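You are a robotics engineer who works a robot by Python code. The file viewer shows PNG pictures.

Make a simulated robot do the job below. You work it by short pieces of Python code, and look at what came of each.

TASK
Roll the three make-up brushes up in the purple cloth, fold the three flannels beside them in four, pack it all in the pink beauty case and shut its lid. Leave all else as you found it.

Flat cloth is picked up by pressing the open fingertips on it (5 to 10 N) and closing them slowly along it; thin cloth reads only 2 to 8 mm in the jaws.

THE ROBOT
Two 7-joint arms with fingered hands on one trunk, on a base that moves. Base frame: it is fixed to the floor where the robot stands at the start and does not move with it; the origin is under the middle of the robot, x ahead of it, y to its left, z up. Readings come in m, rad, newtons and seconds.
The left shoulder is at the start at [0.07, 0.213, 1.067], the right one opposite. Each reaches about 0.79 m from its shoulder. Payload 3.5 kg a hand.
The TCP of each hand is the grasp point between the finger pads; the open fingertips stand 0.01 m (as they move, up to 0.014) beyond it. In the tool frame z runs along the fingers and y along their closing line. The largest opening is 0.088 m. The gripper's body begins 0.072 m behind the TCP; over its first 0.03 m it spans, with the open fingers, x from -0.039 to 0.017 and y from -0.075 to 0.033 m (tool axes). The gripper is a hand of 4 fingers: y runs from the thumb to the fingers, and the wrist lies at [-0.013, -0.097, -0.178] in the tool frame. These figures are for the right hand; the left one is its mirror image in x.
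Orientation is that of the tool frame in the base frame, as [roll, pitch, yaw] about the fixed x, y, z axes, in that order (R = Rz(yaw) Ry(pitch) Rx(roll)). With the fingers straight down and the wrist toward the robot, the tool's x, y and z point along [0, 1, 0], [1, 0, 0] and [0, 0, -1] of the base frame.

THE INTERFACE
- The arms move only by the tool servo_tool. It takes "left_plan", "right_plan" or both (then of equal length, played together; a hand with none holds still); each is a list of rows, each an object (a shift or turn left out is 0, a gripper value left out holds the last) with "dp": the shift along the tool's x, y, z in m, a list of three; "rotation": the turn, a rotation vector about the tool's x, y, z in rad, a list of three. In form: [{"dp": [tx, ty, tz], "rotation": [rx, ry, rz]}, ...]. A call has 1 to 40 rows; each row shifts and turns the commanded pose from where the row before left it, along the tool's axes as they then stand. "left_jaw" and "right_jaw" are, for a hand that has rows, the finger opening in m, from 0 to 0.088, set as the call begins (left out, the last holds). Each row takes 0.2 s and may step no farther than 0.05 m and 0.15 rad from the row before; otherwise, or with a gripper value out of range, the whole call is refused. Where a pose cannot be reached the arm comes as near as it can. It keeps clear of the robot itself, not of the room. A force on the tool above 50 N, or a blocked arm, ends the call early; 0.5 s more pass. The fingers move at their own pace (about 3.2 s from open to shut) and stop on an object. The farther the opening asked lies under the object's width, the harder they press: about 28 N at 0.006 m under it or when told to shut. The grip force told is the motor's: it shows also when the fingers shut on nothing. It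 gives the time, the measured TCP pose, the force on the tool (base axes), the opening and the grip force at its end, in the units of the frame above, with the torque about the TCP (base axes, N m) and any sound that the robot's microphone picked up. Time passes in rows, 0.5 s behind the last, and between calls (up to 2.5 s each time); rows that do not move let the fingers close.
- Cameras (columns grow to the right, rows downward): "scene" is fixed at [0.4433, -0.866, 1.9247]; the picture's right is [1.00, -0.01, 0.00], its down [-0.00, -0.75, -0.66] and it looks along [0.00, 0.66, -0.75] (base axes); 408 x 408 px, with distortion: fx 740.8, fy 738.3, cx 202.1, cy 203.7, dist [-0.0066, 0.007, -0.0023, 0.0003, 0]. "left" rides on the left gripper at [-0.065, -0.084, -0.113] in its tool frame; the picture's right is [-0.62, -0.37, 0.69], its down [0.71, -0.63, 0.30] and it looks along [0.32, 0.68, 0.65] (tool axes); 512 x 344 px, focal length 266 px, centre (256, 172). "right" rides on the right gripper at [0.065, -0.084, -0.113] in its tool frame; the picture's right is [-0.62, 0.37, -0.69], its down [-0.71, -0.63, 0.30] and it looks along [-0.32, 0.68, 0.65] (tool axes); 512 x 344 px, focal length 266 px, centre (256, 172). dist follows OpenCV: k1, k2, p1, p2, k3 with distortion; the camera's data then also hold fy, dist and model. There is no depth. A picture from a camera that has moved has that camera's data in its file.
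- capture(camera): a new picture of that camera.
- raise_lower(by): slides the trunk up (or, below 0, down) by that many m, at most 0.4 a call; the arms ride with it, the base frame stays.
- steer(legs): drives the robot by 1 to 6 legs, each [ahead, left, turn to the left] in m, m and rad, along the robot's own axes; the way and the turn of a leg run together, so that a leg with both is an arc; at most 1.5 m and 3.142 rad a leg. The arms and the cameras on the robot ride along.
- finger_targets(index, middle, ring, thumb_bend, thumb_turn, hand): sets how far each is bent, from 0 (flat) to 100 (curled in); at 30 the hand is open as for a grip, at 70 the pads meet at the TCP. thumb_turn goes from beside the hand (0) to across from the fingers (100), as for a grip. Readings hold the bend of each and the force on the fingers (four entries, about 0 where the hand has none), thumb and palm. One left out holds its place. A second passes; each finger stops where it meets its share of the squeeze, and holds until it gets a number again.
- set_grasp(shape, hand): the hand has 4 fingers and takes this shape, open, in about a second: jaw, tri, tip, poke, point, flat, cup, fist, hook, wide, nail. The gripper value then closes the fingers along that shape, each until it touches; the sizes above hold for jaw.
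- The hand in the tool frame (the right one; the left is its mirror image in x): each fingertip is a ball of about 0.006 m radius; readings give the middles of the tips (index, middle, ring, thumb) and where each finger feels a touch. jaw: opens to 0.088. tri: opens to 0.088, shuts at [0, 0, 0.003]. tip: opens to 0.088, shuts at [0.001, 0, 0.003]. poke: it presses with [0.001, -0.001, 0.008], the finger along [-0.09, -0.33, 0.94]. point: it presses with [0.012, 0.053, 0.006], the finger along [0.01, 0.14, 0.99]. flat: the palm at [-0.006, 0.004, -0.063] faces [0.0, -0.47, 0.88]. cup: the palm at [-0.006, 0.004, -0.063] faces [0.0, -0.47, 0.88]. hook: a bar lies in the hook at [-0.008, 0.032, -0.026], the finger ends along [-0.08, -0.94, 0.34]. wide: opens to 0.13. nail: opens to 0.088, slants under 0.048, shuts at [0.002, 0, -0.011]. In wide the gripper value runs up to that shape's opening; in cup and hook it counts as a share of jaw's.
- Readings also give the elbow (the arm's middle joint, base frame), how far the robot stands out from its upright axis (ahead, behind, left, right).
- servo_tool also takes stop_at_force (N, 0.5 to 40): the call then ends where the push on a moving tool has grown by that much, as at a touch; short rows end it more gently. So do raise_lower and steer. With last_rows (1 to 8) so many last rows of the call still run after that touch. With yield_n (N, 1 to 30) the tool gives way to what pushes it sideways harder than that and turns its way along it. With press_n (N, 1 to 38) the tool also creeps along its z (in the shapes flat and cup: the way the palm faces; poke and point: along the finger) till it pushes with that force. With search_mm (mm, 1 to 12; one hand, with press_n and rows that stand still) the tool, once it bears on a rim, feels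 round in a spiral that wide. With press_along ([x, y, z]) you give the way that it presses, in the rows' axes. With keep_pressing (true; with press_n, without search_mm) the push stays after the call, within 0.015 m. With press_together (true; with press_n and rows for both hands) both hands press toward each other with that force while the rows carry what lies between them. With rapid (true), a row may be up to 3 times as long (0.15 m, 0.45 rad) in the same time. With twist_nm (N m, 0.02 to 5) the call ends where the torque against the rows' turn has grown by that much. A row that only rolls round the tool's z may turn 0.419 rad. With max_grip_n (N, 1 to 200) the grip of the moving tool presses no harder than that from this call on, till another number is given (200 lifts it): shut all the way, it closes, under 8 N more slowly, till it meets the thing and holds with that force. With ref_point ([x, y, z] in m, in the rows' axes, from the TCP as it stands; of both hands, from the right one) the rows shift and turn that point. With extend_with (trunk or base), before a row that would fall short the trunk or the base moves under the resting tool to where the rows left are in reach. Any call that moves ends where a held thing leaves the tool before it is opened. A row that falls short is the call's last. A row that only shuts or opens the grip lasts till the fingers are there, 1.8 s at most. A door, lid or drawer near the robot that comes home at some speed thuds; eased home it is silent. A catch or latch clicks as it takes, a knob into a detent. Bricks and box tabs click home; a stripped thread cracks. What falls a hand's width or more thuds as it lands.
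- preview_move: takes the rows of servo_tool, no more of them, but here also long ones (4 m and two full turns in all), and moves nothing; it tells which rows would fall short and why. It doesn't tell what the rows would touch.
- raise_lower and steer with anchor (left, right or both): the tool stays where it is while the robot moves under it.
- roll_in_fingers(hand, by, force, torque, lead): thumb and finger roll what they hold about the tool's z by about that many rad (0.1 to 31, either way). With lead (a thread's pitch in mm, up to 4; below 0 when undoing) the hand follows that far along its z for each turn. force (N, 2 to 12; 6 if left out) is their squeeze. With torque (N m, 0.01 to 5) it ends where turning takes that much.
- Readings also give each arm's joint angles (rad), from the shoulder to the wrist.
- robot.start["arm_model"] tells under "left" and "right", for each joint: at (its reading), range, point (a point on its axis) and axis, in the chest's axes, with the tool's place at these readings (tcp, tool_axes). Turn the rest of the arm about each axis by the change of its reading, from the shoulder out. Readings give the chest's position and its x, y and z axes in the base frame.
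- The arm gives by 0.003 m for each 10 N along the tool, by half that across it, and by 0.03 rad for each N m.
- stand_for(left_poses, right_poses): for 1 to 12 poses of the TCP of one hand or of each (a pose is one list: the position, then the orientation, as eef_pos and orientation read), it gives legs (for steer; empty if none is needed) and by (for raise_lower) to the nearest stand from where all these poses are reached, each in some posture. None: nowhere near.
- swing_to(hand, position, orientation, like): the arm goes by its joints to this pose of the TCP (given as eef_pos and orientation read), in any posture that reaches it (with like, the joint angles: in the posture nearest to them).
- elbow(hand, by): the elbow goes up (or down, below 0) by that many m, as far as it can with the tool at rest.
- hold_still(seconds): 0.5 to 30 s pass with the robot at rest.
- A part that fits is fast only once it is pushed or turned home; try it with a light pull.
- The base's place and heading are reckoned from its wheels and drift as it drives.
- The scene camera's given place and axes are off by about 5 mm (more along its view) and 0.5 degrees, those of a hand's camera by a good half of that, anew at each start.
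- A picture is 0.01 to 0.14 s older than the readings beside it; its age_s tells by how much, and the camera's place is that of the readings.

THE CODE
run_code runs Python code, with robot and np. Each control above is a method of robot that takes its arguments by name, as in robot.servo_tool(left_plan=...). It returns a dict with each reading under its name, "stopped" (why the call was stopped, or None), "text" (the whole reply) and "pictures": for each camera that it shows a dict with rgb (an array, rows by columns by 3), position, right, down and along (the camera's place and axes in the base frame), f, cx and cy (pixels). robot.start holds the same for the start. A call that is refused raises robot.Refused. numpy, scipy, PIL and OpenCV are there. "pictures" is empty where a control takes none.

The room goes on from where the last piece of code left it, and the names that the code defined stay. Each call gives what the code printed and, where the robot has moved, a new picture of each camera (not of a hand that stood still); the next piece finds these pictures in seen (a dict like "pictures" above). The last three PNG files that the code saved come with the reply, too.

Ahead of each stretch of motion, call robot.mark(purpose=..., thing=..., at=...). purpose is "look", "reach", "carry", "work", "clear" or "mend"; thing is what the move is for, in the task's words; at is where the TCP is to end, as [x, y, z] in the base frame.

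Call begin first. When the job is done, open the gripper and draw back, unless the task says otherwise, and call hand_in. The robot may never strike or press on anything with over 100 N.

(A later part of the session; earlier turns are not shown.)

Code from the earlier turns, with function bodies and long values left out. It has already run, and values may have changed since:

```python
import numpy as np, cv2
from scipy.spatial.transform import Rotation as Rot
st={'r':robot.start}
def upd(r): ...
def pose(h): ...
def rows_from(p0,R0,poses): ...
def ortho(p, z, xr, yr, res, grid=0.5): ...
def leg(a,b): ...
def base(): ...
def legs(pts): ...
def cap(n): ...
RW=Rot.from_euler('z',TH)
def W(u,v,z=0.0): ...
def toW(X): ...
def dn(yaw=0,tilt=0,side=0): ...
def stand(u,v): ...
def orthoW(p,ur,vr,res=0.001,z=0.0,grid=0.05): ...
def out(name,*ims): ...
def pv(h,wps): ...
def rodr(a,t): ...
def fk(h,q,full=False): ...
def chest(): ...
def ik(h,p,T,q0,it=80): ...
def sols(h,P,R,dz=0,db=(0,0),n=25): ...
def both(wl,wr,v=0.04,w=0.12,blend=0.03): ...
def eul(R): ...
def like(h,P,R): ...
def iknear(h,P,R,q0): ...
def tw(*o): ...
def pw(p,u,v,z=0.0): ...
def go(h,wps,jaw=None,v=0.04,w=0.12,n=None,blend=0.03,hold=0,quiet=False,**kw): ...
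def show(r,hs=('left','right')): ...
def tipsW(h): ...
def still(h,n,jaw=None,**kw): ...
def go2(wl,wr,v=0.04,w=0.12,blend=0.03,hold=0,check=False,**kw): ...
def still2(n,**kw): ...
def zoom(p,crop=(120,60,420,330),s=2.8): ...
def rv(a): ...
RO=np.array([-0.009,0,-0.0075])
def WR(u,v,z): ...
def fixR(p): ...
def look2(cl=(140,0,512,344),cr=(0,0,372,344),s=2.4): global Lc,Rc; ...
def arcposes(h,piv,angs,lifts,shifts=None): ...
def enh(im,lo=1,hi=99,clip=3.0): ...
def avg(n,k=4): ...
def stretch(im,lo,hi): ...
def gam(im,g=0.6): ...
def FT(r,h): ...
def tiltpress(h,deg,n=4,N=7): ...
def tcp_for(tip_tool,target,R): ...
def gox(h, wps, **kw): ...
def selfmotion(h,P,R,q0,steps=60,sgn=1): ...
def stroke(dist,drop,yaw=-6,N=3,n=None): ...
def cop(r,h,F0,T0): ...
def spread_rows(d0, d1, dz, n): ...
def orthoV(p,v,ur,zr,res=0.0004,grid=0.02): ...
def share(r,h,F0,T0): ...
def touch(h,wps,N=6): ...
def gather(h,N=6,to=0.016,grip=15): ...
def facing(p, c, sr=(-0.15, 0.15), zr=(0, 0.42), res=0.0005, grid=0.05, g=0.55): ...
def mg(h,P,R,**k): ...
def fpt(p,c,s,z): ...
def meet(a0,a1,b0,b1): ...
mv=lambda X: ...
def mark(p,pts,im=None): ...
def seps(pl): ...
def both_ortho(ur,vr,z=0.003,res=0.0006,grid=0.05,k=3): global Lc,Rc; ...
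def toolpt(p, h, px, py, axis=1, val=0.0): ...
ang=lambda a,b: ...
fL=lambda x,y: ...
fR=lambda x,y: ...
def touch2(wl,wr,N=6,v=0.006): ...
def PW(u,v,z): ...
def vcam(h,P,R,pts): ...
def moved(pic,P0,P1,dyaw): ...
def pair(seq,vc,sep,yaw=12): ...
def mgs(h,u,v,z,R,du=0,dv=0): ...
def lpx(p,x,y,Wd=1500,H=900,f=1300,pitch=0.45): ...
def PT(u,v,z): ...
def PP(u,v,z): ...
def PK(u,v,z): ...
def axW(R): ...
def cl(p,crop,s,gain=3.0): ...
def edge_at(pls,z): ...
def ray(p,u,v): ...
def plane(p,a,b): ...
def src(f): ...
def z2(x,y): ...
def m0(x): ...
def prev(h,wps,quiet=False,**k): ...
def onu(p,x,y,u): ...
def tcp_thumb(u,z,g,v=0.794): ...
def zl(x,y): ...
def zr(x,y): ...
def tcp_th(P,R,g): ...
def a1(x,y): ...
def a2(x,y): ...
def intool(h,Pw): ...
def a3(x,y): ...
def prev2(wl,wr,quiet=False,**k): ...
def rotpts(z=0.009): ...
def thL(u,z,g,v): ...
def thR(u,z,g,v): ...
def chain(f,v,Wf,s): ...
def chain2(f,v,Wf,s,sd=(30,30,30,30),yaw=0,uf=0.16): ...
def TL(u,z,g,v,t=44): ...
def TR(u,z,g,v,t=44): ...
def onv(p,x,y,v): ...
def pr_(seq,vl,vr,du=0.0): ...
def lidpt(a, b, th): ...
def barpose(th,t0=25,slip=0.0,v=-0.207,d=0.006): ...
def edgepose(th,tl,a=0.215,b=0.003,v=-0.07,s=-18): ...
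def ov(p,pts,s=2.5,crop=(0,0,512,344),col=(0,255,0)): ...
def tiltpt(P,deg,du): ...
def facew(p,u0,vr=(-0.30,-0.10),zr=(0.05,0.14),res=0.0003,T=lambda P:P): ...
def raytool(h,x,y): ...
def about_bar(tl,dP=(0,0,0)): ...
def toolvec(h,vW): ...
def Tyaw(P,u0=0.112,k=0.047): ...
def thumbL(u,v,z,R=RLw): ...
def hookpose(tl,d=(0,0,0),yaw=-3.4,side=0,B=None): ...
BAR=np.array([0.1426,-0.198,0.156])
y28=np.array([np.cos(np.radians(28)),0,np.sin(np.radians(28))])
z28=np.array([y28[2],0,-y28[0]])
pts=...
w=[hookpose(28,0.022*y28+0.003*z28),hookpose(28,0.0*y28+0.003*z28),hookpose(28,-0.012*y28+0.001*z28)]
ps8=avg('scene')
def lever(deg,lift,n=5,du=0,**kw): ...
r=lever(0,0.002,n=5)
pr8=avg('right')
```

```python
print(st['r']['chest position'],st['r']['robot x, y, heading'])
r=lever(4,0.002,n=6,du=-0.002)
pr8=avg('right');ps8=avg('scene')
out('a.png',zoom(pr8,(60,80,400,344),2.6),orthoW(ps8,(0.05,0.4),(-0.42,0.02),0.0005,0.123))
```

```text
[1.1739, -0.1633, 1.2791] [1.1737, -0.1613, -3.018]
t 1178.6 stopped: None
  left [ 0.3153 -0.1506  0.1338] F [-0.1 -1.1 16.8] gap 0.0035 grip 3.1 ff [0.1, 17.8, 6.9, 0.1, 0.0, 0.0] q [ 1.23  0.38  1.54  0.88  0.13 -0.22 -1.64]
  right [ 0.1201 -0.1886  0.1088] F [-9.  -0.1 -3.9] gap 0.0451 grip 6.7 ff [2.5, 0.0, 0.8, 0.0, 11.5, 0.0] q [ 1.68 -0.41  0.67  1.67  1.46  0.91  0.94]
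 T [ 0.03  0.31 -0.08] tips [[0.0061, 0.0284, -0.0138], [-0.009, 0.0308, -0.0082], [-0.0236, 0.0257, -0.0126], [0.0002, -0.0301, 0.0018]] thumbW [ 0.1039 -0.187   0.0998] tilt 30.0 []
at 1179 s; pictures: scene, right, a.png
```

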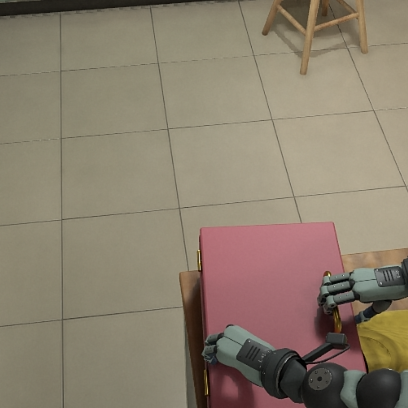

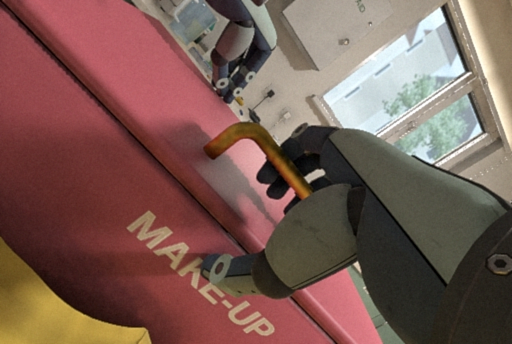

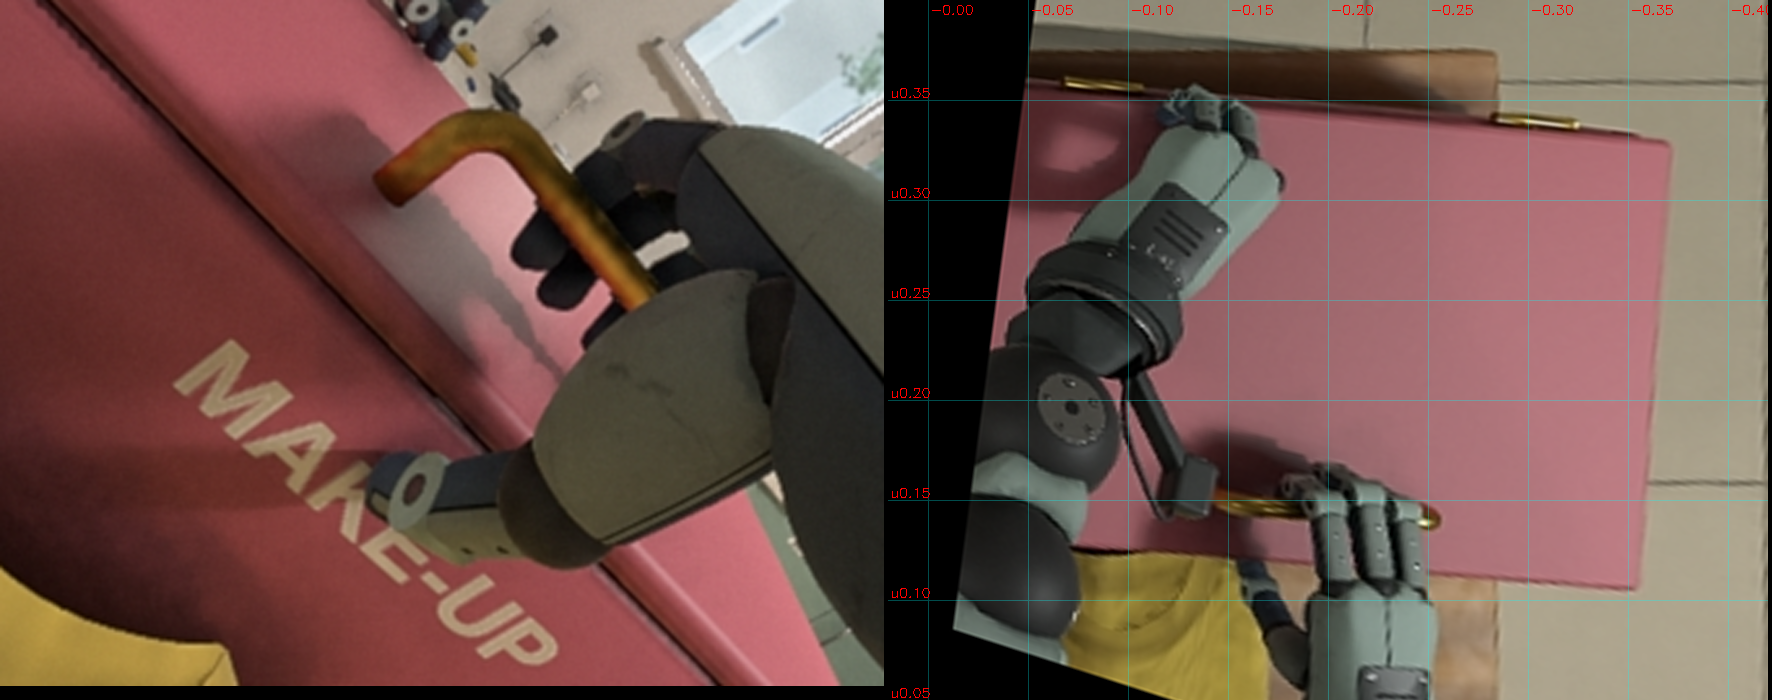

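```python
r=lever(5,0.003,n=7,du=-0.004)
pr8=avg('right');ps8=avg('scene')
out('a.png',zoom(pr8,(60,80,400,344),2.6),orthoW(ps8,(0.05,0.4),(-0.42,0.02),0.0005,0.123))
```

```text
t 1180.6 stopped: None
  left [ 0.3156 -0.1505  0.1339] F [ 0.  -1.3 17.9] gap 0.0 grip 3.2 ff [0.0, 21.0, 4.8, 0.0, 0.0, 0.1] q [ 1.23  0.38  1.54  0.87  0.13 -0.23 -1.64]
  right [ 0.1232 -0.1894  0.1092] F [-8.8 -0.1 -4.7] gap 0.0462 grip 9.0 ff [4.1, 0.0, 0.8, 0.1, 12.6, 0.0] q [ 1.67 -0.41  0.65  1.66  1.46  0.93  0.95]
 T [-0.02  0.43 -0.09] tips [[0.0056, 0.0271, -0.0127], [-0.009, 0.0308, -0.0082], [-0.0236, 0.0257, -0.0126], [-0.0014, -0.0312, 0.0024]] thumbW [ 0.1067 -0.1895  0.0986] tilt 31.0 []
at 1181 s; pictures: scene, right, left, a.png
```

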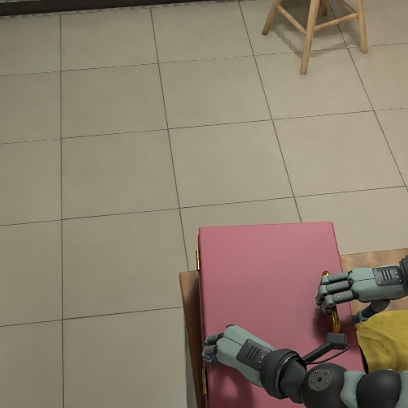

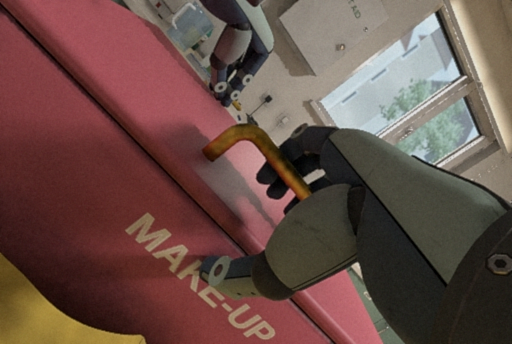

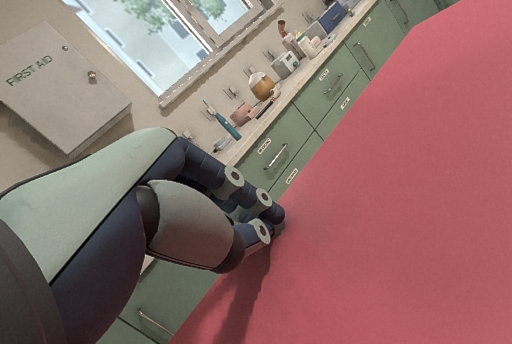

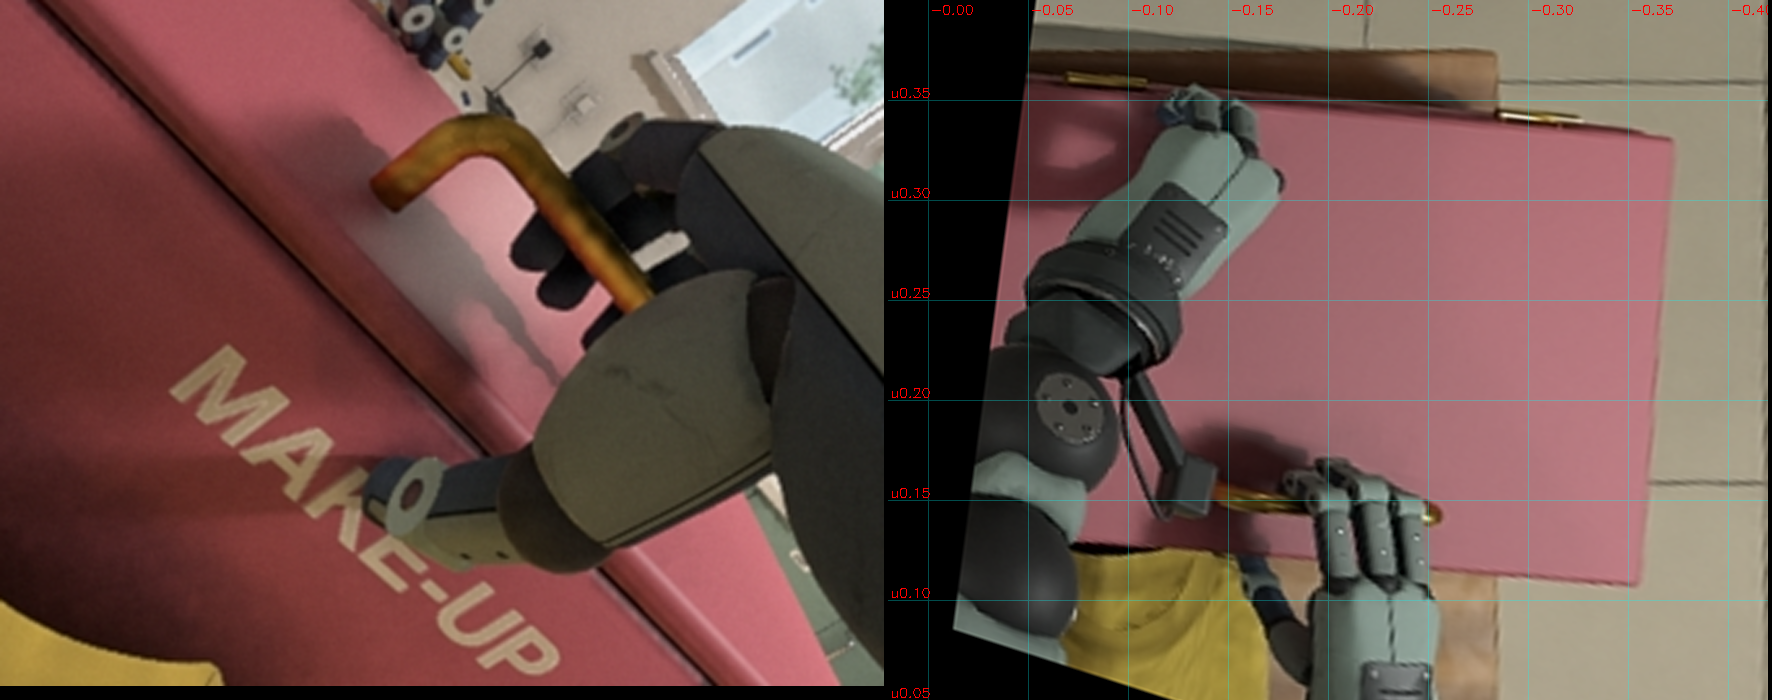

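```python
def family(h,P,R,dz=0,db=(0,0),n=30):
    s=sols(h,P,R,dz=dz,db=db,n=n)
    return sorted([(x[1].round(2).tolist(),round(float(x[0]),2)) for x in s if x[0]>0.1])
for dz,dv in ((0,0),(0,0.1),(-0.12,0.1),(0,0.18)):
    for tl in (31,44):
        f=family('right',*hookpose(tl),dz=dz,db=(0,dv))
        print(dz,dv,tl);[print('    ',x) for x in f[::max(1,len(f)//5)]]
```

```text
0 0 31
     ([1.19, 0.23, 1.36, 1.78, 0.77, 1.61, -0.57], 0.4)
     ([1.2, 0.24, 1.34, 1.78, 0.71, 1.61, -0.61], 0.4)
     ([1.24, 0.26, 1.24, 1.81, 0.4, 1.6, -0.84], 0.41)
     ([1.24, 0.26, 1.25, 1.81, 0.41, 1.6, -0.83], 0.41)
     ([1.3, 0.24, 1.03, 1.82, -0.27, 1.6, -1.29], 0.41)
     ([1.31, 0.21, 0.95, 1.8, -0.54, 1.6, -1.48], 0.4)
0 0 44
     ([1.35, 0.09, 0.96, 1.71, 0.44, 1.73, -0.51], 0.27)
     ([1.4, 0.07, 0.84, 1.72, 0.1, 1.73, -0.72], 0.28)
     ([1.44, -0.13, 0.43, 1.62, -1.06, 1.78, -1.48], 0.22)
     ([1.44, -0.11, 0.46, 1.64, -0.97, 1.77, -1.42], 0.24)
     ([1.45, -0.02, 0.61, 1.7, -0.54, 1.74, -1.13], 0.27)
0 0.1 31
     ([1.37, 0.39, 1.17, 1.93, 1.22, 1.52, 0.04], 0.25)
     ([1.48, 0.45, 0.96, 2.0, 0.5, 1.51, -0.51], 0.5)
     ([1.48, 0.45, 0.97, 2.0, 0.55, 1.51, -0.47], 0.5)
     ([1.51, 0.45, 0.89, 2.01, 0.28, 1.5, -0.66], 0.5)
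     ([1.54, 0.38, 0.63, 2.0, -0.57, 1.51, -1.27], 0.5)
     ([1.55, 0.4, 0.67, 2.0, -0.43, 1.51, -1.16], 0.5)
0 0.1 44
     ([1.42, 0.28, 0.89, 1.86, 0.88, 1.74, -0.02], 0.26)
     ([1.57, -0.18, -0.0, 1.8, -1.31, 1.81, -1.26], 0.16)
     ([1.58, -0.16, 0.02, 1.81, -1.26, 1.8, -1.23], 0.2)
     ([1.61, -0.07, 0.14, 1.85, -0.97, 1.76, -1.08], 0.25)
     ([1.62, 0.02, 0.27, 1.89, -0.63, 1.72, -0.88], 0.28)
-0.12 0.1 31
     ([0.73, 0.51, 2.33, 2.22, 1.09, 1.62, -1.1], 0.24)
     ([1.03, 0.71, 1.82, 2.25, 0.31, 1.58, -1.42], 0.36)
     ([1.41, 0.69, 1.22, 2.25, -0.51, 1.58, -1.78], 0.36)
     ([1.67, 0.46, 0.75, 2.21, -1.25, 1.64, -2.08], 0.22)
     ([1.7, 0.42, 0.69, 2.21, -1.34, 1.65, -2.11], 0.13)
-0.12 0.1 44
     ([1.15, 0.57, 1.71, 2.16, 1.27, 1.77, -0.41], 0.2)
     ([1.31, 0.59, 1.5, 2.18, 1.01, 1.73, -0.49], 0.28)
     ([1.53, 0.58, 1.19, 2.2, 0.6, 1.7, -0.64], 0.31)
     ([1.66, 0.54, 1.0, 2.21, 0.32, 1.68, -0.75], 0.32)
     ([1.87, 0.35, 0.59, 2.21, -0.35, 1.68, -1.02], 0.32)
0 0.18 31
     ([0.22, 0.66, 2.18, 2.05, -0.87, 0.87, -2.8], 0.21)
     ([1.16, 0.74, 0.92, 2.01, -1.29, 1.14, -2.27], 0.18)
     ([1.73, 0.11, 0.48, 2.01, 1.24, 1.35, 0.79], 0.22)
     ([1.74, 0.35, 0.2, 2.05, -0.81, 1.39, -1.14], 0.56)
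     ([1.8, 0.29, 0.44, 2.07, 0.55, 1.4, 0.04], 0.54)
     ([1.82, 0.32, 0.33, 2.08, 0.03, 1.4, -0.4], 0.53)
0 0.18 44
     ([0.64, 0.72, 1.46, 1.88, -1.36, 0.71, -2.62], 0.11)
     ([1.48, 0.37, 0.75, 1.9, 1.25, 1.76, 0.46], 0.22)
     ([1.68, -0.08, -0.13, 1.94, -0.86, 1.71, -0.7], 0.3)
     ([1.71, -0.02, -0.02, 1.96, -0.59, 1.69, -0.55], 0.32)
     ([1.71, 0.14, 0.22, 1.98, 0.05, 1.67, -0.19], 0.34)
     ([1.71, 0.15, 0.24, 1.98, 0.11, 1.67, -0.16], 0.34)
     ([1.72, 0.05, 0.08, 1.98, -0.32, 1.68, -0.4], 0.33)
     ([1.72, 0.06, 0.09, 1.98, -0.28, 1.67, -0.38], 0.33)
at 1181 s; pictures: none, as the robot has not moved
```

```python
def track(h,q,seq):
    c0,A=chest();res=[]
    for (P,R,dz,db) in seq:
        c=c0+[0,0,dz]+RW.apply([db[0],db[1],0])
        q,e=ik(h,A.T@(np.array(P)-c),A.T@R.as_matrix(),q,150);res.append((q,e))
    return res
q0=np.array(st['r']['right_joint angles']);ql=np.array(st['r']['left_joint angles'])
for du_,dv,dz in ((0,0.06,0),(0,0.1,0),(0,0.14,0),(0,0.1,-0.08),(0,0.1,-0.16),(0,0,-0.1),(0,0,-0.2),(-0.05,0.1,-0.08),(-0.05,0,0)):
    seq=[(*hookpose(29),dz*k/6,(du_*k/6,dv*k/6)) for k in range(1,7)]+[(*hookpose(t),dz,(du_,dv)) for t in range(31,52,2)]
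    res=track('right',q0,seq)
    ok=[t for t,(q,e) in zip(range(31,52,2),res[6:]) if e<1e-3]
    rl=track('left',ql,[(*pose('left'),dz*k/6,(du_*k/6,dv*k/6)) for k in range(1,7)])
    print(du_,dv,dz,'move err',max(e for q,e in res[:6]).round(4),'tilts',ok,res[11][0].round(2),'left',rl[-1][1].round(4),rl[-1][0].round(2))
```

```text
0 0.06 0 move err 0.0 tilts [31] [ 1.64 -0.38  0.42  1.68  1.45  1.06  1.13] left 0.0001 [ 1.23  0.22  1.54  0.77  0.13 -0.17 -1.63]
0 0.1 0 move err 0.0 tilts [31] [ 1.65 -0.38  0.3   1.76  1.45  1.08  1.28] left 0.0 [ 1.23  0.1   1.54  0.66  0.13 -0.16 -1.62]
0 0.14 0 move err 0.0001 tilts [31, 33] [ 1.64 -0.38  0.16  1.82  1.45  1.11  1.42] left 0.0002 [ 1.23 -0.06  1.53  0.48  0.13 -0.19 -1.62]
0 0.1 -0.08 move err 0.0 tilts [31, 33] [ 1.96 -0.38  0.41  2.04  1.45  0.98  1.32] left 0.0 [ 1.37  0.21  1.58  0.91  0.27 -0.04 -1.54]
0 0.1 -0.16 move err 0.0 tilts [31, 33, 35, 37, 39] [ 2.24 -0.38  0.53  2.23  1.45  0.88  1.34] left 0.0 [ 1.52  0.25  1.62  1.    0.41 -0.02 -1.45]
0 0 -0.1 move err 0.0006 tilts [31] [ 1.99 -0.38  0.72  1.85  1.45  0.86  0.99] left 0.0 [ 1.41  0.47  1.58  1.08  0.3  -0.14 -1.54]
0 0 -0.2 move err 0.0004 tilts [31, 33, 35, 37, 39] [ 2.33 -0.38  0.86  2.03  1.45  0.64  1.02] left 0.0 [ 1.6   0.49  1.62  1.12  0.48 -0.15 -1.44]
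-0.05 0.1 -0.08 move err 0.0 tilts [31, 33, 35, 37, 39, 41, 43] [ 1.87 -0.22  0.51  1.86  1.45  1.1   1.06] left 0.0093 [ 1.44 -0.06  1.11  0.37 -0.   -0.38 -1.12]
-0.05 0 0 move err 0.0 tilts [31, 33, 35, 37, 39, 41, 43, 47, 49, 51] [ 1.54 -0.38  0.6   1.38  1.38  1.1   0.78] left 0.0154 [ 1.28  0.15  1.33  0.42  0.   -0.47 -1.43]
at 1181 s; pictures: none, as the robot has not moved
```

```python
t=robot.preview_move(right_plan=[{'dp':[0,0,0]}]);print(t['text'][:700])
p0,R0=pose('right');print(p0+R0.apply(np.array(st['r']['right_fingertips'])))
for du_,dv,dz in ((0,0,-0.25),(0,0,-0.3),(-0.02,0,-0.2),(-0.03,0,-0.15),(0,0.05,-0.22)):
    seq=[(*hookpose(29),dz*k/8,(du_*k/8,dv*k/8)) for k in range(1,9)]+[(*hookpose(t),dz,(du_,dv)) for t in range(31,52,2)]
    res=track('right',q0,seq)
    ok=[t for t,(q,e) in zip(range(31,52,2),res[8:]) if e<1e-3]
    rl=track('left',ql,[(*pose('left'),dz*k/6,(du_*k/6,dv*k/6)) for k in range(1,7)])
    c0,A=chest();el=fk('right',res[12][0],True)[2][3]
    print(du_,dv,dz,'move err',max(e for q,e in res[:8]).round(4),'tilts',ok,res[12][0].round(2),'elbow',toW(c0+[0,0,dz]+A@el).round(2),'left',rl[-1][1].round(4),rl[-1][0].round(2))
print(toW(st['r']['left_elbow']),toW(st['r']['right_elbow']))
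```

```text
every row is in reach
right fingertips at the last pose, as now bent (base frame): [[0.649, -0.24, 0.98], [0.642, -0.227, 0.978], [0.648, -0.21, 0.98], [0.69, -0.23, 0.937]]
[[ 0.6548 -0.2392  0.9771]
 [ 0.6481 -0.2251  0.975 ]
 [ 0.6536 -0.21    0.976 ]
 [ 0.6963 -0.2292  0.9341]]
0 0 -0.25 move err 0.0005 tilts [31, 33, 35, 37, 39, 41, 43] [ 2.42 -0.25  1.    2.05  1.45  0.56  0.85] elbow [-0.12 -0.31  0.39] left 0.0 [ 1.7   0.47  1.64  1.09  0.57 -0.18 -1.41]
0 0 -0.3 move err 0.0003 tilts [31, 33, 35, 37, 39, 41, 43, 45, 47, 49] [ 2.49 -0.12  1.11  2.04  1.45  0.5   0.67] elbow [-0.13 -0.34  0.36] left 0.0001 [ 1.8   0.43  1.64  1.    0.65 -0.24 -1.38]
-0.02 0 -0.2 move err 0.0 tilts [31, 33, 35, 37, 39, 41] [ 2.26 -0.3   0.89  1.96  1.45  0.68  0.88] elbow [-0.09 -0.3   0.4 ] left 0.0 [ 1.62  0.41  1.6   0.96  0.47 -0.23 -1.47]
-0.03 0 -0.15 move err 0.0 tilts [31, 33, 35, 37, 39] [ 2.11 -0.37  0.78  1.86  1.45  0.76  0.94] elbow [-0.08 -0.28  0.41] left 0.0 [ 1.53  0.36  1.57  0.86  0.39 -0.27 -1.52]
0 0.05 -0.22 move err 0.0001 tilts [31, 33, 35, 37, 39, 41, 43] [ 2.38 -0.22  0.86  2.19  1.45  0.69  1.  ] elbow [-0.11 -0.32  0.41] left 0.0 [ 1.64  0.37  1.64  1.07  0.51 -0.09 -1.4 ]
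[-0.0449  0.0994  0.341 ] [-0.049  -0.2751  0.441 ]
at 1181 s; pictures: scene
```

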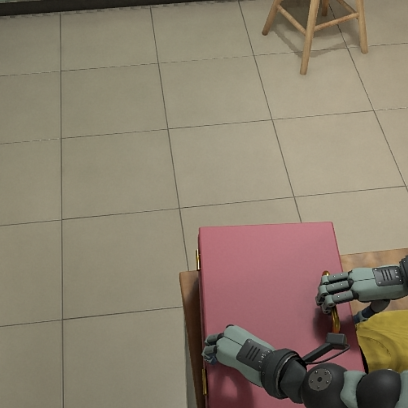

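```python
for dz in (0,-0.12):
  for yaw,side in ((-3.4,6),(-3.4,-6),(2,0),(-9,0),(-9,-6),(2,-6),(2,6),(-9,6)):
    seq=[(*hookpose(29,yaw=-3.4+(yaw+3.4)*k/4,side=side*k/4),dz*k/4,(0,0)) for k in range(1,5)]+[(*hookpose(t,yaw=yaw,side=side),dz,(0,0)) for t in range(31,52,2)]
    res=track('right',q0,seq)
    ok=[t for t,(q,e) in zip(range(31,52,2),res[4:]) if e<1e-3]
    print(dz,yaw,side,'err',max(e for q,e in res[:4]).round(4),ok,res[8][0].round(2))
```

```text
0 -3.4 6 err 0.0002 [31, 47, 49, 51] [ 1.6  -0.38  0.59  1.6   1.45  1.13  1.01]
0 -3.4 -6 err 0.0107 [47, 49, 51] [ 1.57 -0.38  0.65  1.47  1.45  1.    0.77]
0 2 0 err 0.0002 [31, 33, 47, 49, 51] [ 1.6  -0.38  0.58  1.61  1.45  1.13  0.93]
0 -9 0 err 0.0109 [47, 49, 51] [ 1.57 -0.38  0.66  1.46  1.45  1.    0.85]
0 -9 -6 err 0.0221 [45, 47, 49, 51] [ 1.55 -0.38  0.69  1.38  1.45  0.95  0.73]
0 2 -6 err 0.0001 [49, 51] [ 1.59 -0.38  0.61  1.55  1.45  1.07  0.82]
0 2 6 err 0.0 [31, 33, 35, 43, 45, 47, 49, 51] [ 1.61 -0.38  0.54  1.66  1.45  1.21  1.05]
0 -9 6 err 0.0015 [47, 49, 51] [ 1.58 -0.38  0.63  1.52  1.45  1.06  0.97]
-0.12 -3.4 6 err 0.0 [31, 33, 35] [ 2.07 -0.38  0.74  1.96  1.45  0.88  1.1 ]
-0.12 -3.4 -6 err 0.0038 [] [ 2.08 -0.38  0.78  1.87  1.45  0.7   0.89]
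-0.12 2 0 err 0.0 [31, 33, 35] [ 2.07 -0.38  0.73  1.97  1.45  0.88  1.03]
-0.12 -9 0 err 0.0041 [] [ 2.08 -0.38  0.79  1.86  1.45  0.69  0.97]
-0.12 -9 -6 err 0.0112 [] [ 2.08 -0.38  0.8   1.82  1.45  0.62  0.87]
-0.12 2 -6 err 0.0004 [31] [ 2.07 -0.38  0.76  1.92  1.45  0.8   0.92]
-0.12 2 6 err 0.0 [31, 33, 35, 37] [ 2.06 -0.38  0.7   2.01  1.45  0.98  1.14]
-0.12 -9 6 err 0.0008 [31] [ 2.07 -0.38  0.77  1.9   1.45  0.78  1.07]
at 1181 s; pictures: none, as the robot has not moved
```

```python
robot.mark(purpose='work',thing='lid of the pink beauty case',at=list(pose('right')[0]))
r=upd(robot.raise_lower(by=-0.27,anchor='both'));show(r)
print(r['trunk travel left (down, up)'],r.get('left_still pressing with'),RW.inv().apply(r['right_ft_torque']),tipsW('right')-RO,axW(pose('right')[1]))
pr8=avg('right');ps8=avg('scene')
out('a.png',zoom(pr8,(60,80,400,344),2.6),orthoW(ps8,(0.05,0.4),(-0.42,0.02),0.0005,0.123))
```

```text
t 1181.7 stopped: None
  left [ 0.315  -0.1503  0.1334] F [ 0.6 -1.  18.8] gap 0.0 grip 25.1 ff [0.0, 27.0, 7.6, 0.1, 0.1, 0.1] q [ 1.27  0.41  1.55  0.94  0.16 -0.2  -1.62]
  right [ 0.1244 -0.1894  0.1076] F [-9.9 -0.6 -1.8] gap 0.0462 grip 8.2 ff [3.3, 0.0, 0.4, 0.0, 13.4, 0.1] q [ 1.75 -0.4   0.68  1.72  1.46  0.9   0.96]
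[-0.819, 0.021] 18 [ 0.0043  0.4329 -0.06  ] [[ 0.1509 -0.1836  0.1412]
 [ 0.1552 -0.1995  0.1379]
 [ 0.1479 -0.2138  0.139 ]
 [ 0.1079 -0.1895  0.097 ]] [[ 0.04  1.    0.01]
 [ 0.86 -0.04  0.52]
 [ 0.52 -0.02 -0.86]]
at 1182 s; pictures: scene, a.png
```

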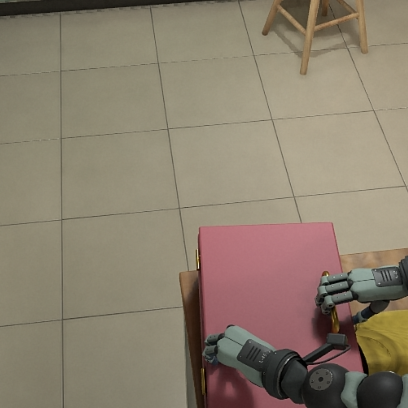

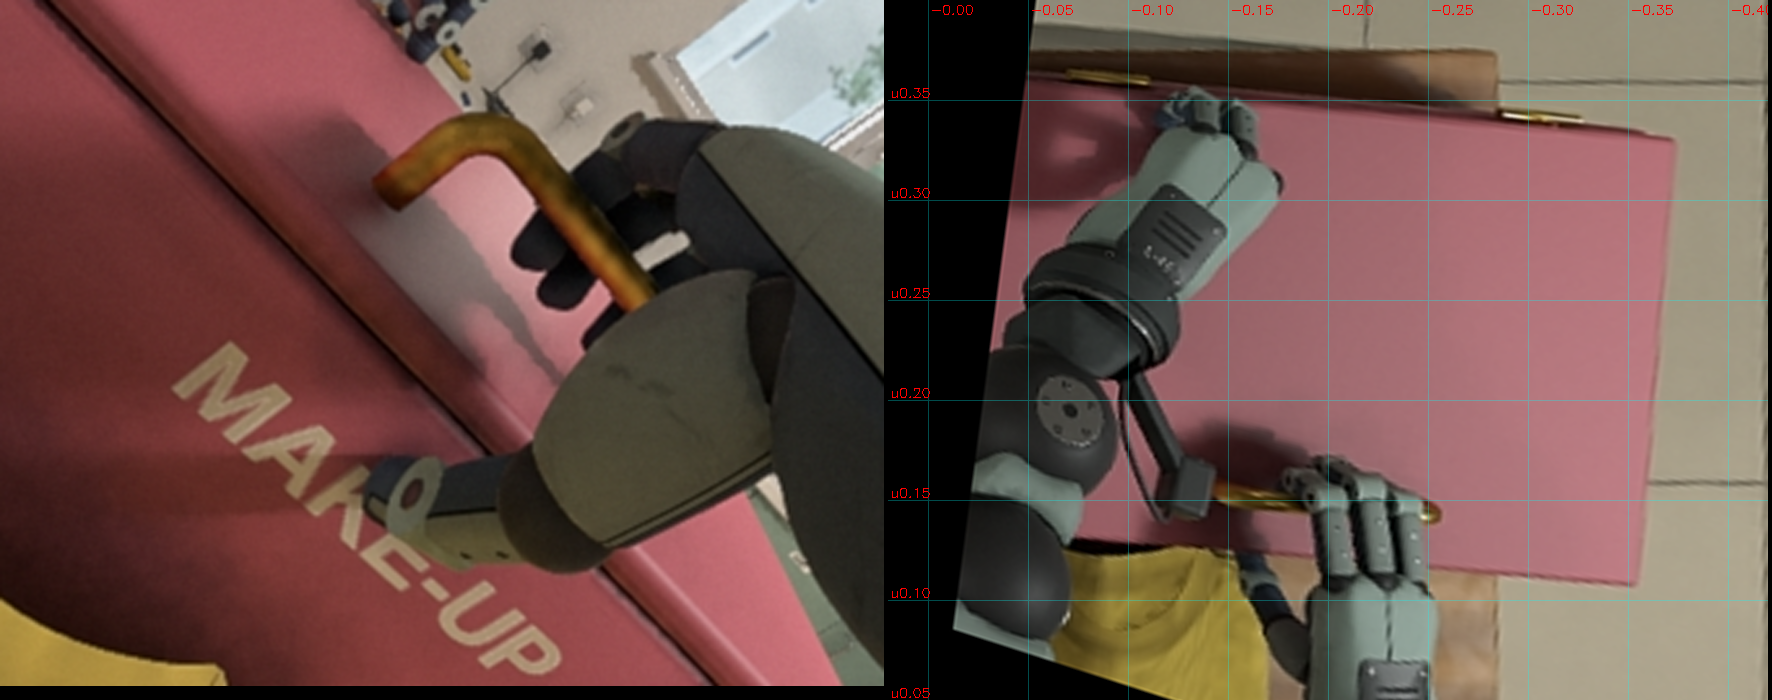

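```python
print(r['text'][-500:])
```

```text
, -, [-0.0238, 0.0322, -0.0201], [-0.0006, -0.0279, 0.0041]]
right_joint angles: [1.747, -0.405, 0.679, 1.717, 1.459, 0.895, 0.962]
right_elbow: [0.8311, -0.1251, 1.2809]
right hand out of reach, approached as far as the arm can: row 1
trunk travel left (down, up): [-0.819, 0.021]
robot x, y, heading: [1.1738, -0.1613, -3.018]
stands out: [0.74, 0.26, 0.37, 0.28]
chest position: [1.1747, -0.1632, 1.2569]
chest axes: [[-0.9922, -0.1244, 0.0018], [0.1244, -0.9922, -0.0003], [0.0018, -0.0001, 1.0]]
at 1182 s; pictures: none, as the robot has not moved
```

```python
r=lever(-6,0.0,n=5,du=-0.005)
r=upd(robot.raise_lower(by=-0.25,anchor='both'));show(r);print(r['text'][-380:-200])
print(r['trunk travel left (down, up)'],r.get('left_still pressing with'),RW.inv().apply(r['right_ft_torque']),tipsW('right')-RO,axW(pose('right')[1]))
pr8=avg('right');ps8=avg('scene')
out('a.png',zoom(pr8,(60,80,400,344),2.6),orthoW(ps8,(0.05,0.4),(-0.42,0.02),0.0005,0.123))
```

```text
t 1183.2 stopped: None
  left [ 0.3149 -0.1504  0.1333] F [-2.  -1.1 19.2] gap 0.0 grip 3.1 ff [0.0, 26.0, 0.6, 0.1, 0.0, 0.0] q [ 1.27  0.42  1.55  0.95  0.16 -0.19 -1.62]
  right [ 0.1183 -0.1889  0.1088] F [-3.7  0.4 -4.7] gap 0.0418 grip 4.2 ff [2.3, 0.0, 0.1, 0.0, 6.4, 0.0] q [ 1.81 -0.34  0.74  1.78  1.35  0.84  0.84]
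 T [ 0.03  0.15 -0.04] tips [[0.0074, 0.0278, -0.0143], [-0.009, 0.0308, -0.0082], [-0.0236, 0.0257, -0.0126], [-0.0001, -0.0265, 0.0015]] thumbW [ 0.104  -0.1878  0.1035] tilt 25.0 []
t 1187.7 stopped: None
  left [ 0.311  -0.1502  0.1345] F [-1.9 -1.4 19.3] gap 0.0 grip 2.8 ff [0.0, 30.3, 0.0, 0.0, 0.0, 0.1] q [ 1.74  0.49  1.65  1.11  0.6  -0.18 -1.39]
  right [ 0.1185 -0.1886  0.1101] F [-5.9  1.2 -3.5] gap 0.0437 grip 3.8 ff [1.3, 0.0, 0.1, 0.0, 7.8, 0.0] q [2.4  0.   1.21 2.   1.38 0.37 0.46]
.0032]]
right_joint angles: [2.405, 0.005, 1.21, 1.995, 1.375, 0.372, 0.459]
right_elbow: [0.8761, -0.0109, 1.2201]
trunk travel left (down, up): [-0.569, 0.271]
robot x, y, headin
[-0.569, 0.271] 18 [-0.0209  0.1538 -0.07  ] [[ 0.1466 -0.1822  0.1426]
 [ 0.1513 -0.1988  0.1383]
 [ 0.1442 -0.2131  0.1399]
 [ 0.101  -0.1875  0.1044]] [[ 0.04  1.    0.01]
 [ 0.9  -0.04  0.44]
 [ 0.44 -0.01 -0.9 ]]
at 1188 s; pictures: scene, right, left, a.png
```

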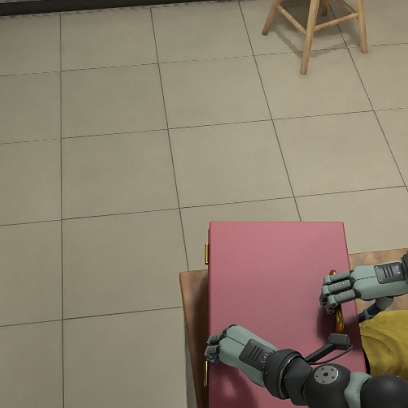

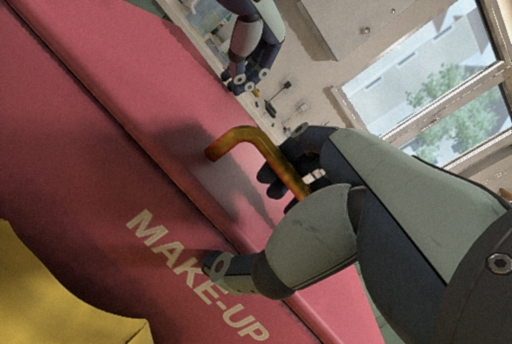

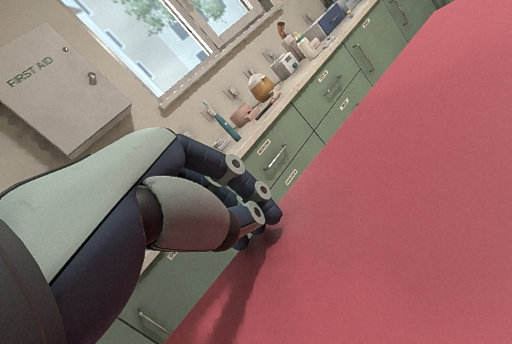

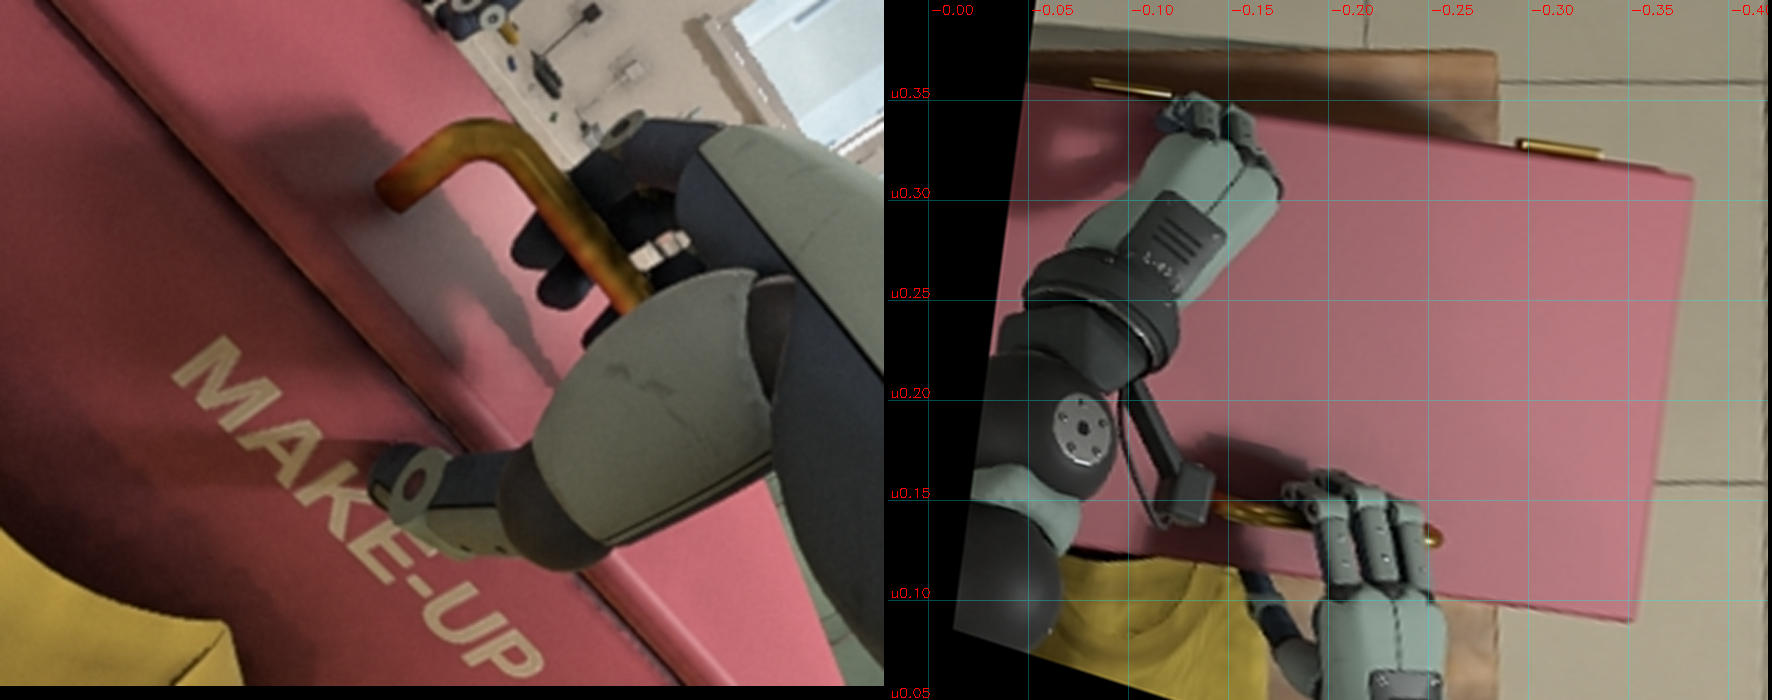

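```python
r=lever(8,0.003,n=8,du=-0.002)
pr8=avg('right');ps8=avg('scene');print(st['r']['chest position'])
out('a.png',zoom(pr8,(60,80,400,344),2.6),orthoW(ps8,(0.05,0.4),(-0.42,0.02),0.0005,0.123))
```

```text
t 1190.2 stopped: None
  left [ 0.3128 -0.1499  0.1338] F [ 2.6  0.3 18.5] gap 0.0 grip 25.0 ff [0.0, 26.2, 10.1, 0.0, 0.1, 0.0] q [ 1.75  0.48  1.65  1.1   0.61 -0.18 -1.39]
  right [ 0.1206 -0.1901  0.1095] F [-7.9 -0.8 -1.6] gap 0.047 grip 16.4 ff [11.9, 0.1, 2.2, 0.0, 19.7, 0.0] q [ 2.56 -0.13  1.04  2.06  1.24  0.4   0.63]
 T [ 0.03  1.04 -0.1 ] tips [[0.006, 0.0309, -0.0119], [-0.009, 0.0308, -0.0082], [-0.0241, 0.0272, -0.0134], [-0.0002, -0.0306, 0.001]] thumbW [ 0.1042 -0.1891  0.1   ] tilt 32.0 []
[1.1732, -0.163, 1.0058]
at 1190 s; pictures: scene, right, a.png
```

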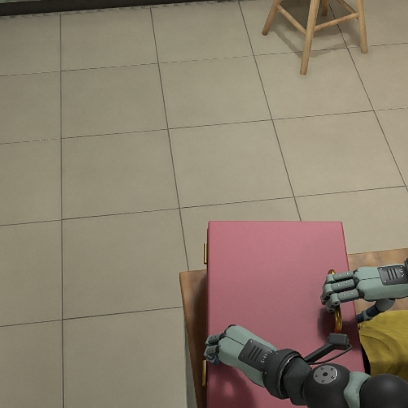

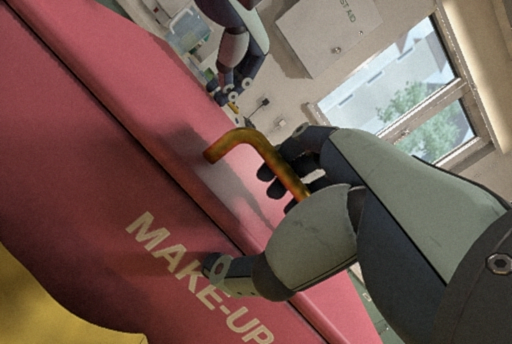

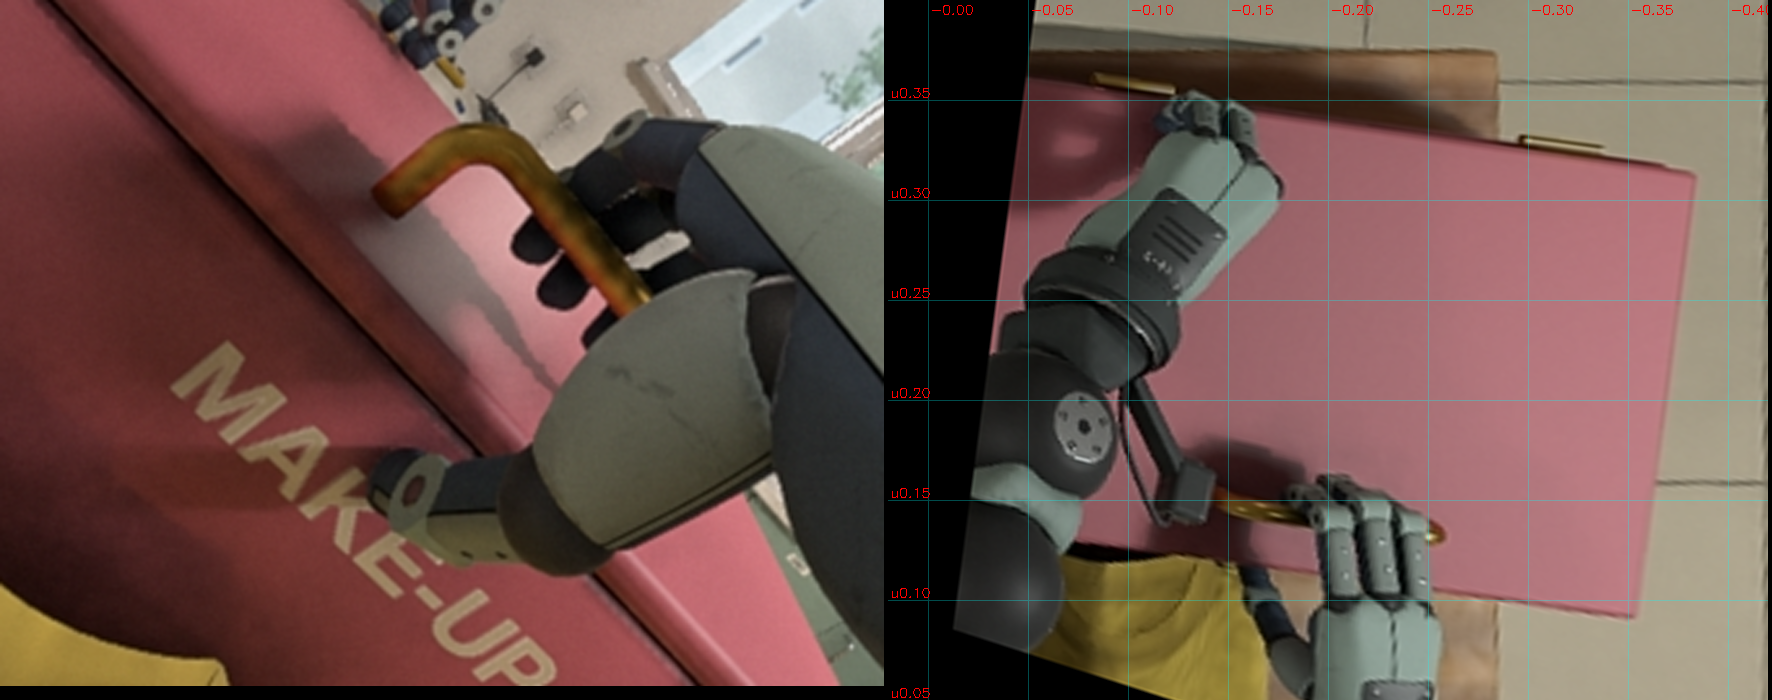

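```python
r=lever(5,0.005,n=8,du=-0.003)
pr8=avg('right');ps8=avg('scene');print(st['r']['chest position'])
out('a.png',zoom(pr8,(60,80,400,344),2.6),orthoW(ps8,(0.05,0.4),(-0.42,0.02),0.0005,0.123))
```

```text
t 1192.7 stopped: None
  left [ 0.3125 -0.1506  0.1344] F [ 0.2 -1.7 19.2] gap 0.0 grip 3.1 ff [0.0, 26.9, 1.7, 0.1, 0.0, 0.1] q [ 1.75  0.49  1.66  1.11  0.61 -0.18 -1.39]
  right [ 0.1205 -0.1905  0.1097] F [-3.1 -1.5 -5.7] gap 0.0497 grip 28.5 ff [20.3, 0.2, 8.4, 0.0, 28.7, 0.0] q [ 2.61 -0.2   0.98  2.09  1.22  0.42  0.74]
 T [ 0.21  1.97 -0.02] tips [[0.006, 0.0341, -0.0097], [-0.009, 0.0308, -0.0082], [-0.0239, 0.0289, -0.0112], [-0.0016, -0.0299, 0.001]] thumbW [ 0.1055 -0.1909  0.0992] tilt 35.0 []
[1.1724, -0.1628, 1.0065]
at 1193 s; pictures: scene, right, a.png
```

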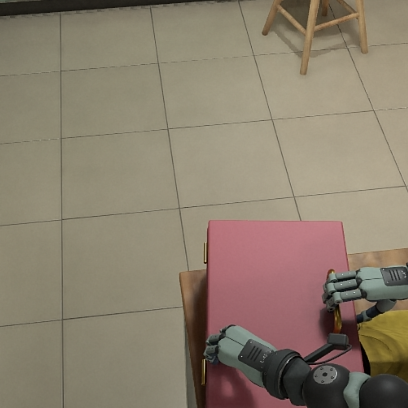

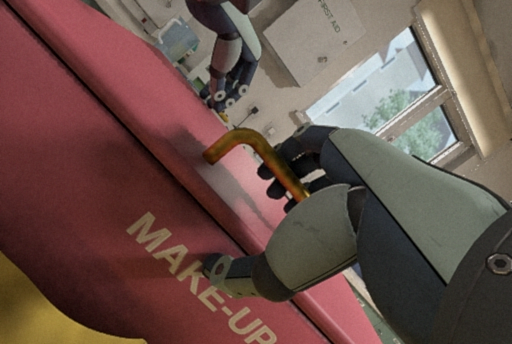

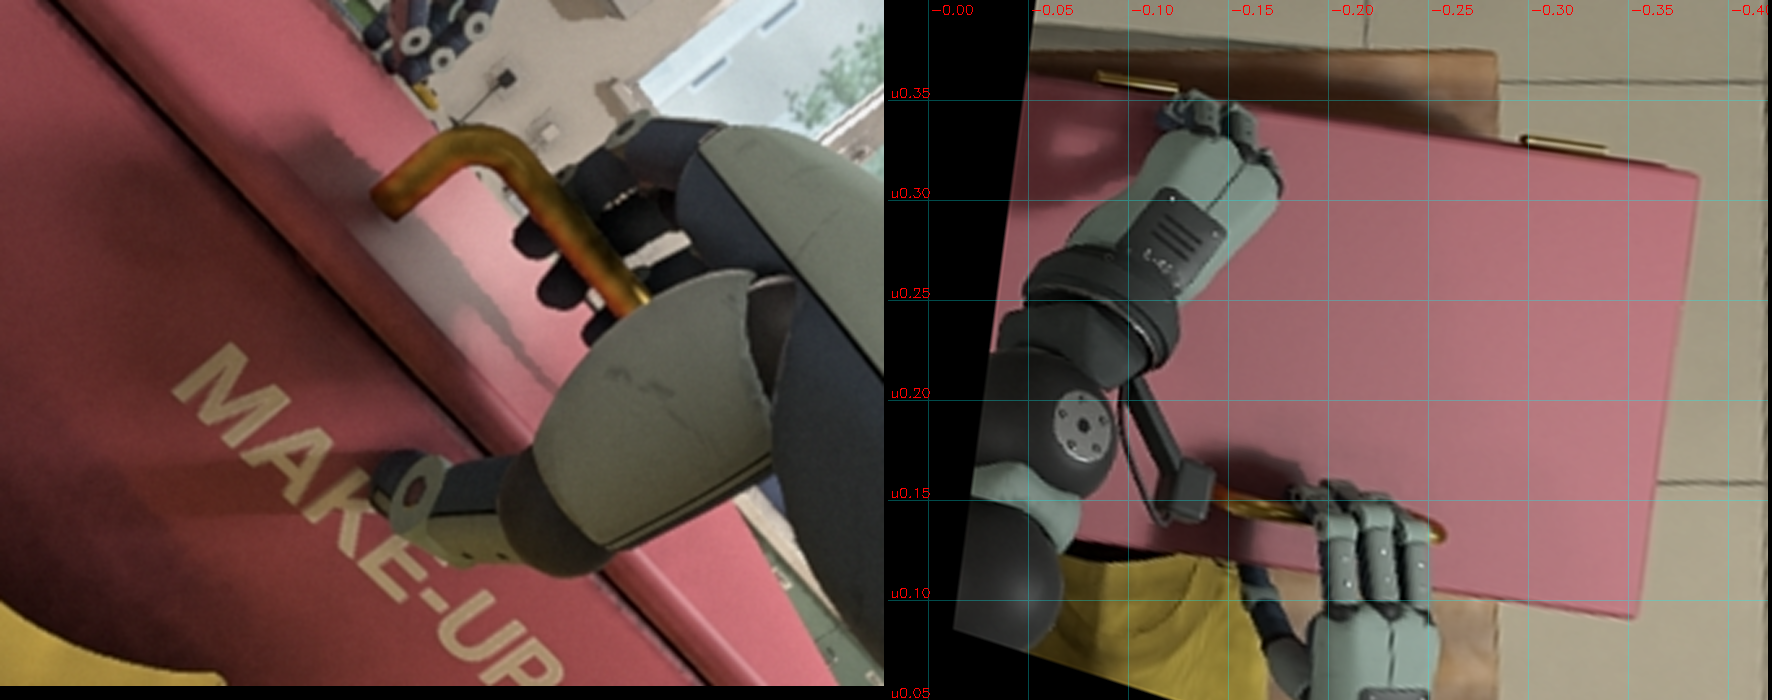

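```python
r=lever(2,0.005,n=7,du=0.0)
pr8=avg('right');ps8=avg('scene');print(st['r']['chest position'],r['text'][-200:])
out('a.png',zoom(pr8,(60,80,400,344),2.6),orthoW(ps8,(0.05,0.4),(-0.42,0.02),0.0005,0.123))
```

```text
t 1195.0 stopped: None
  left [ 0.3131 -0.1501  0.1345] F [ 0.3 -1.4 18.8] gap 0.0 grip 2.3 ff [0.1, 22.8, 7.5, 0.0, 0.0, 0.0] q [ 1.75  0.48  1.65  1.11  0.61 -0.18 -1.39]
  right [ 0.1227 -0.1904  0.1161] F [-2.9 -1.5 -3.9] gap 0.0572 grip 21.7 ff [13.6, 0.1, 7.2, 0.0, 23.2, 0.0] q [ 2.62 -0.23  0.97  2.1   1.25  0.46  0.78]
 T [ 0.18  1.53 -0.02] tips [[0.0057, 0.0367, -0.0098], [-0.009, 0.0308, -0.0082], [-0.0241, 0.0287, -0.0117], [-0.0002, -0.0351, 0.0027]] thumbW [ 0.1057 -0.1893  0.0999] tilt 38.0 []
[1.1724, -0.1628, 1.0066]  [1.1737, -0.1613, -3.018]
stands out: [0.73, 0.26, 0.39, 0.28]
chest position: [1.1724, -0.1628, 1.0066]
chest axes: [[-0.9922, -0.1244, -0.0001], [0.1244, -0.9922, -0.0001], [-0.0001, -0.0001, 1.0]]
at 1195 s; pictures: scene, right, a.png
```

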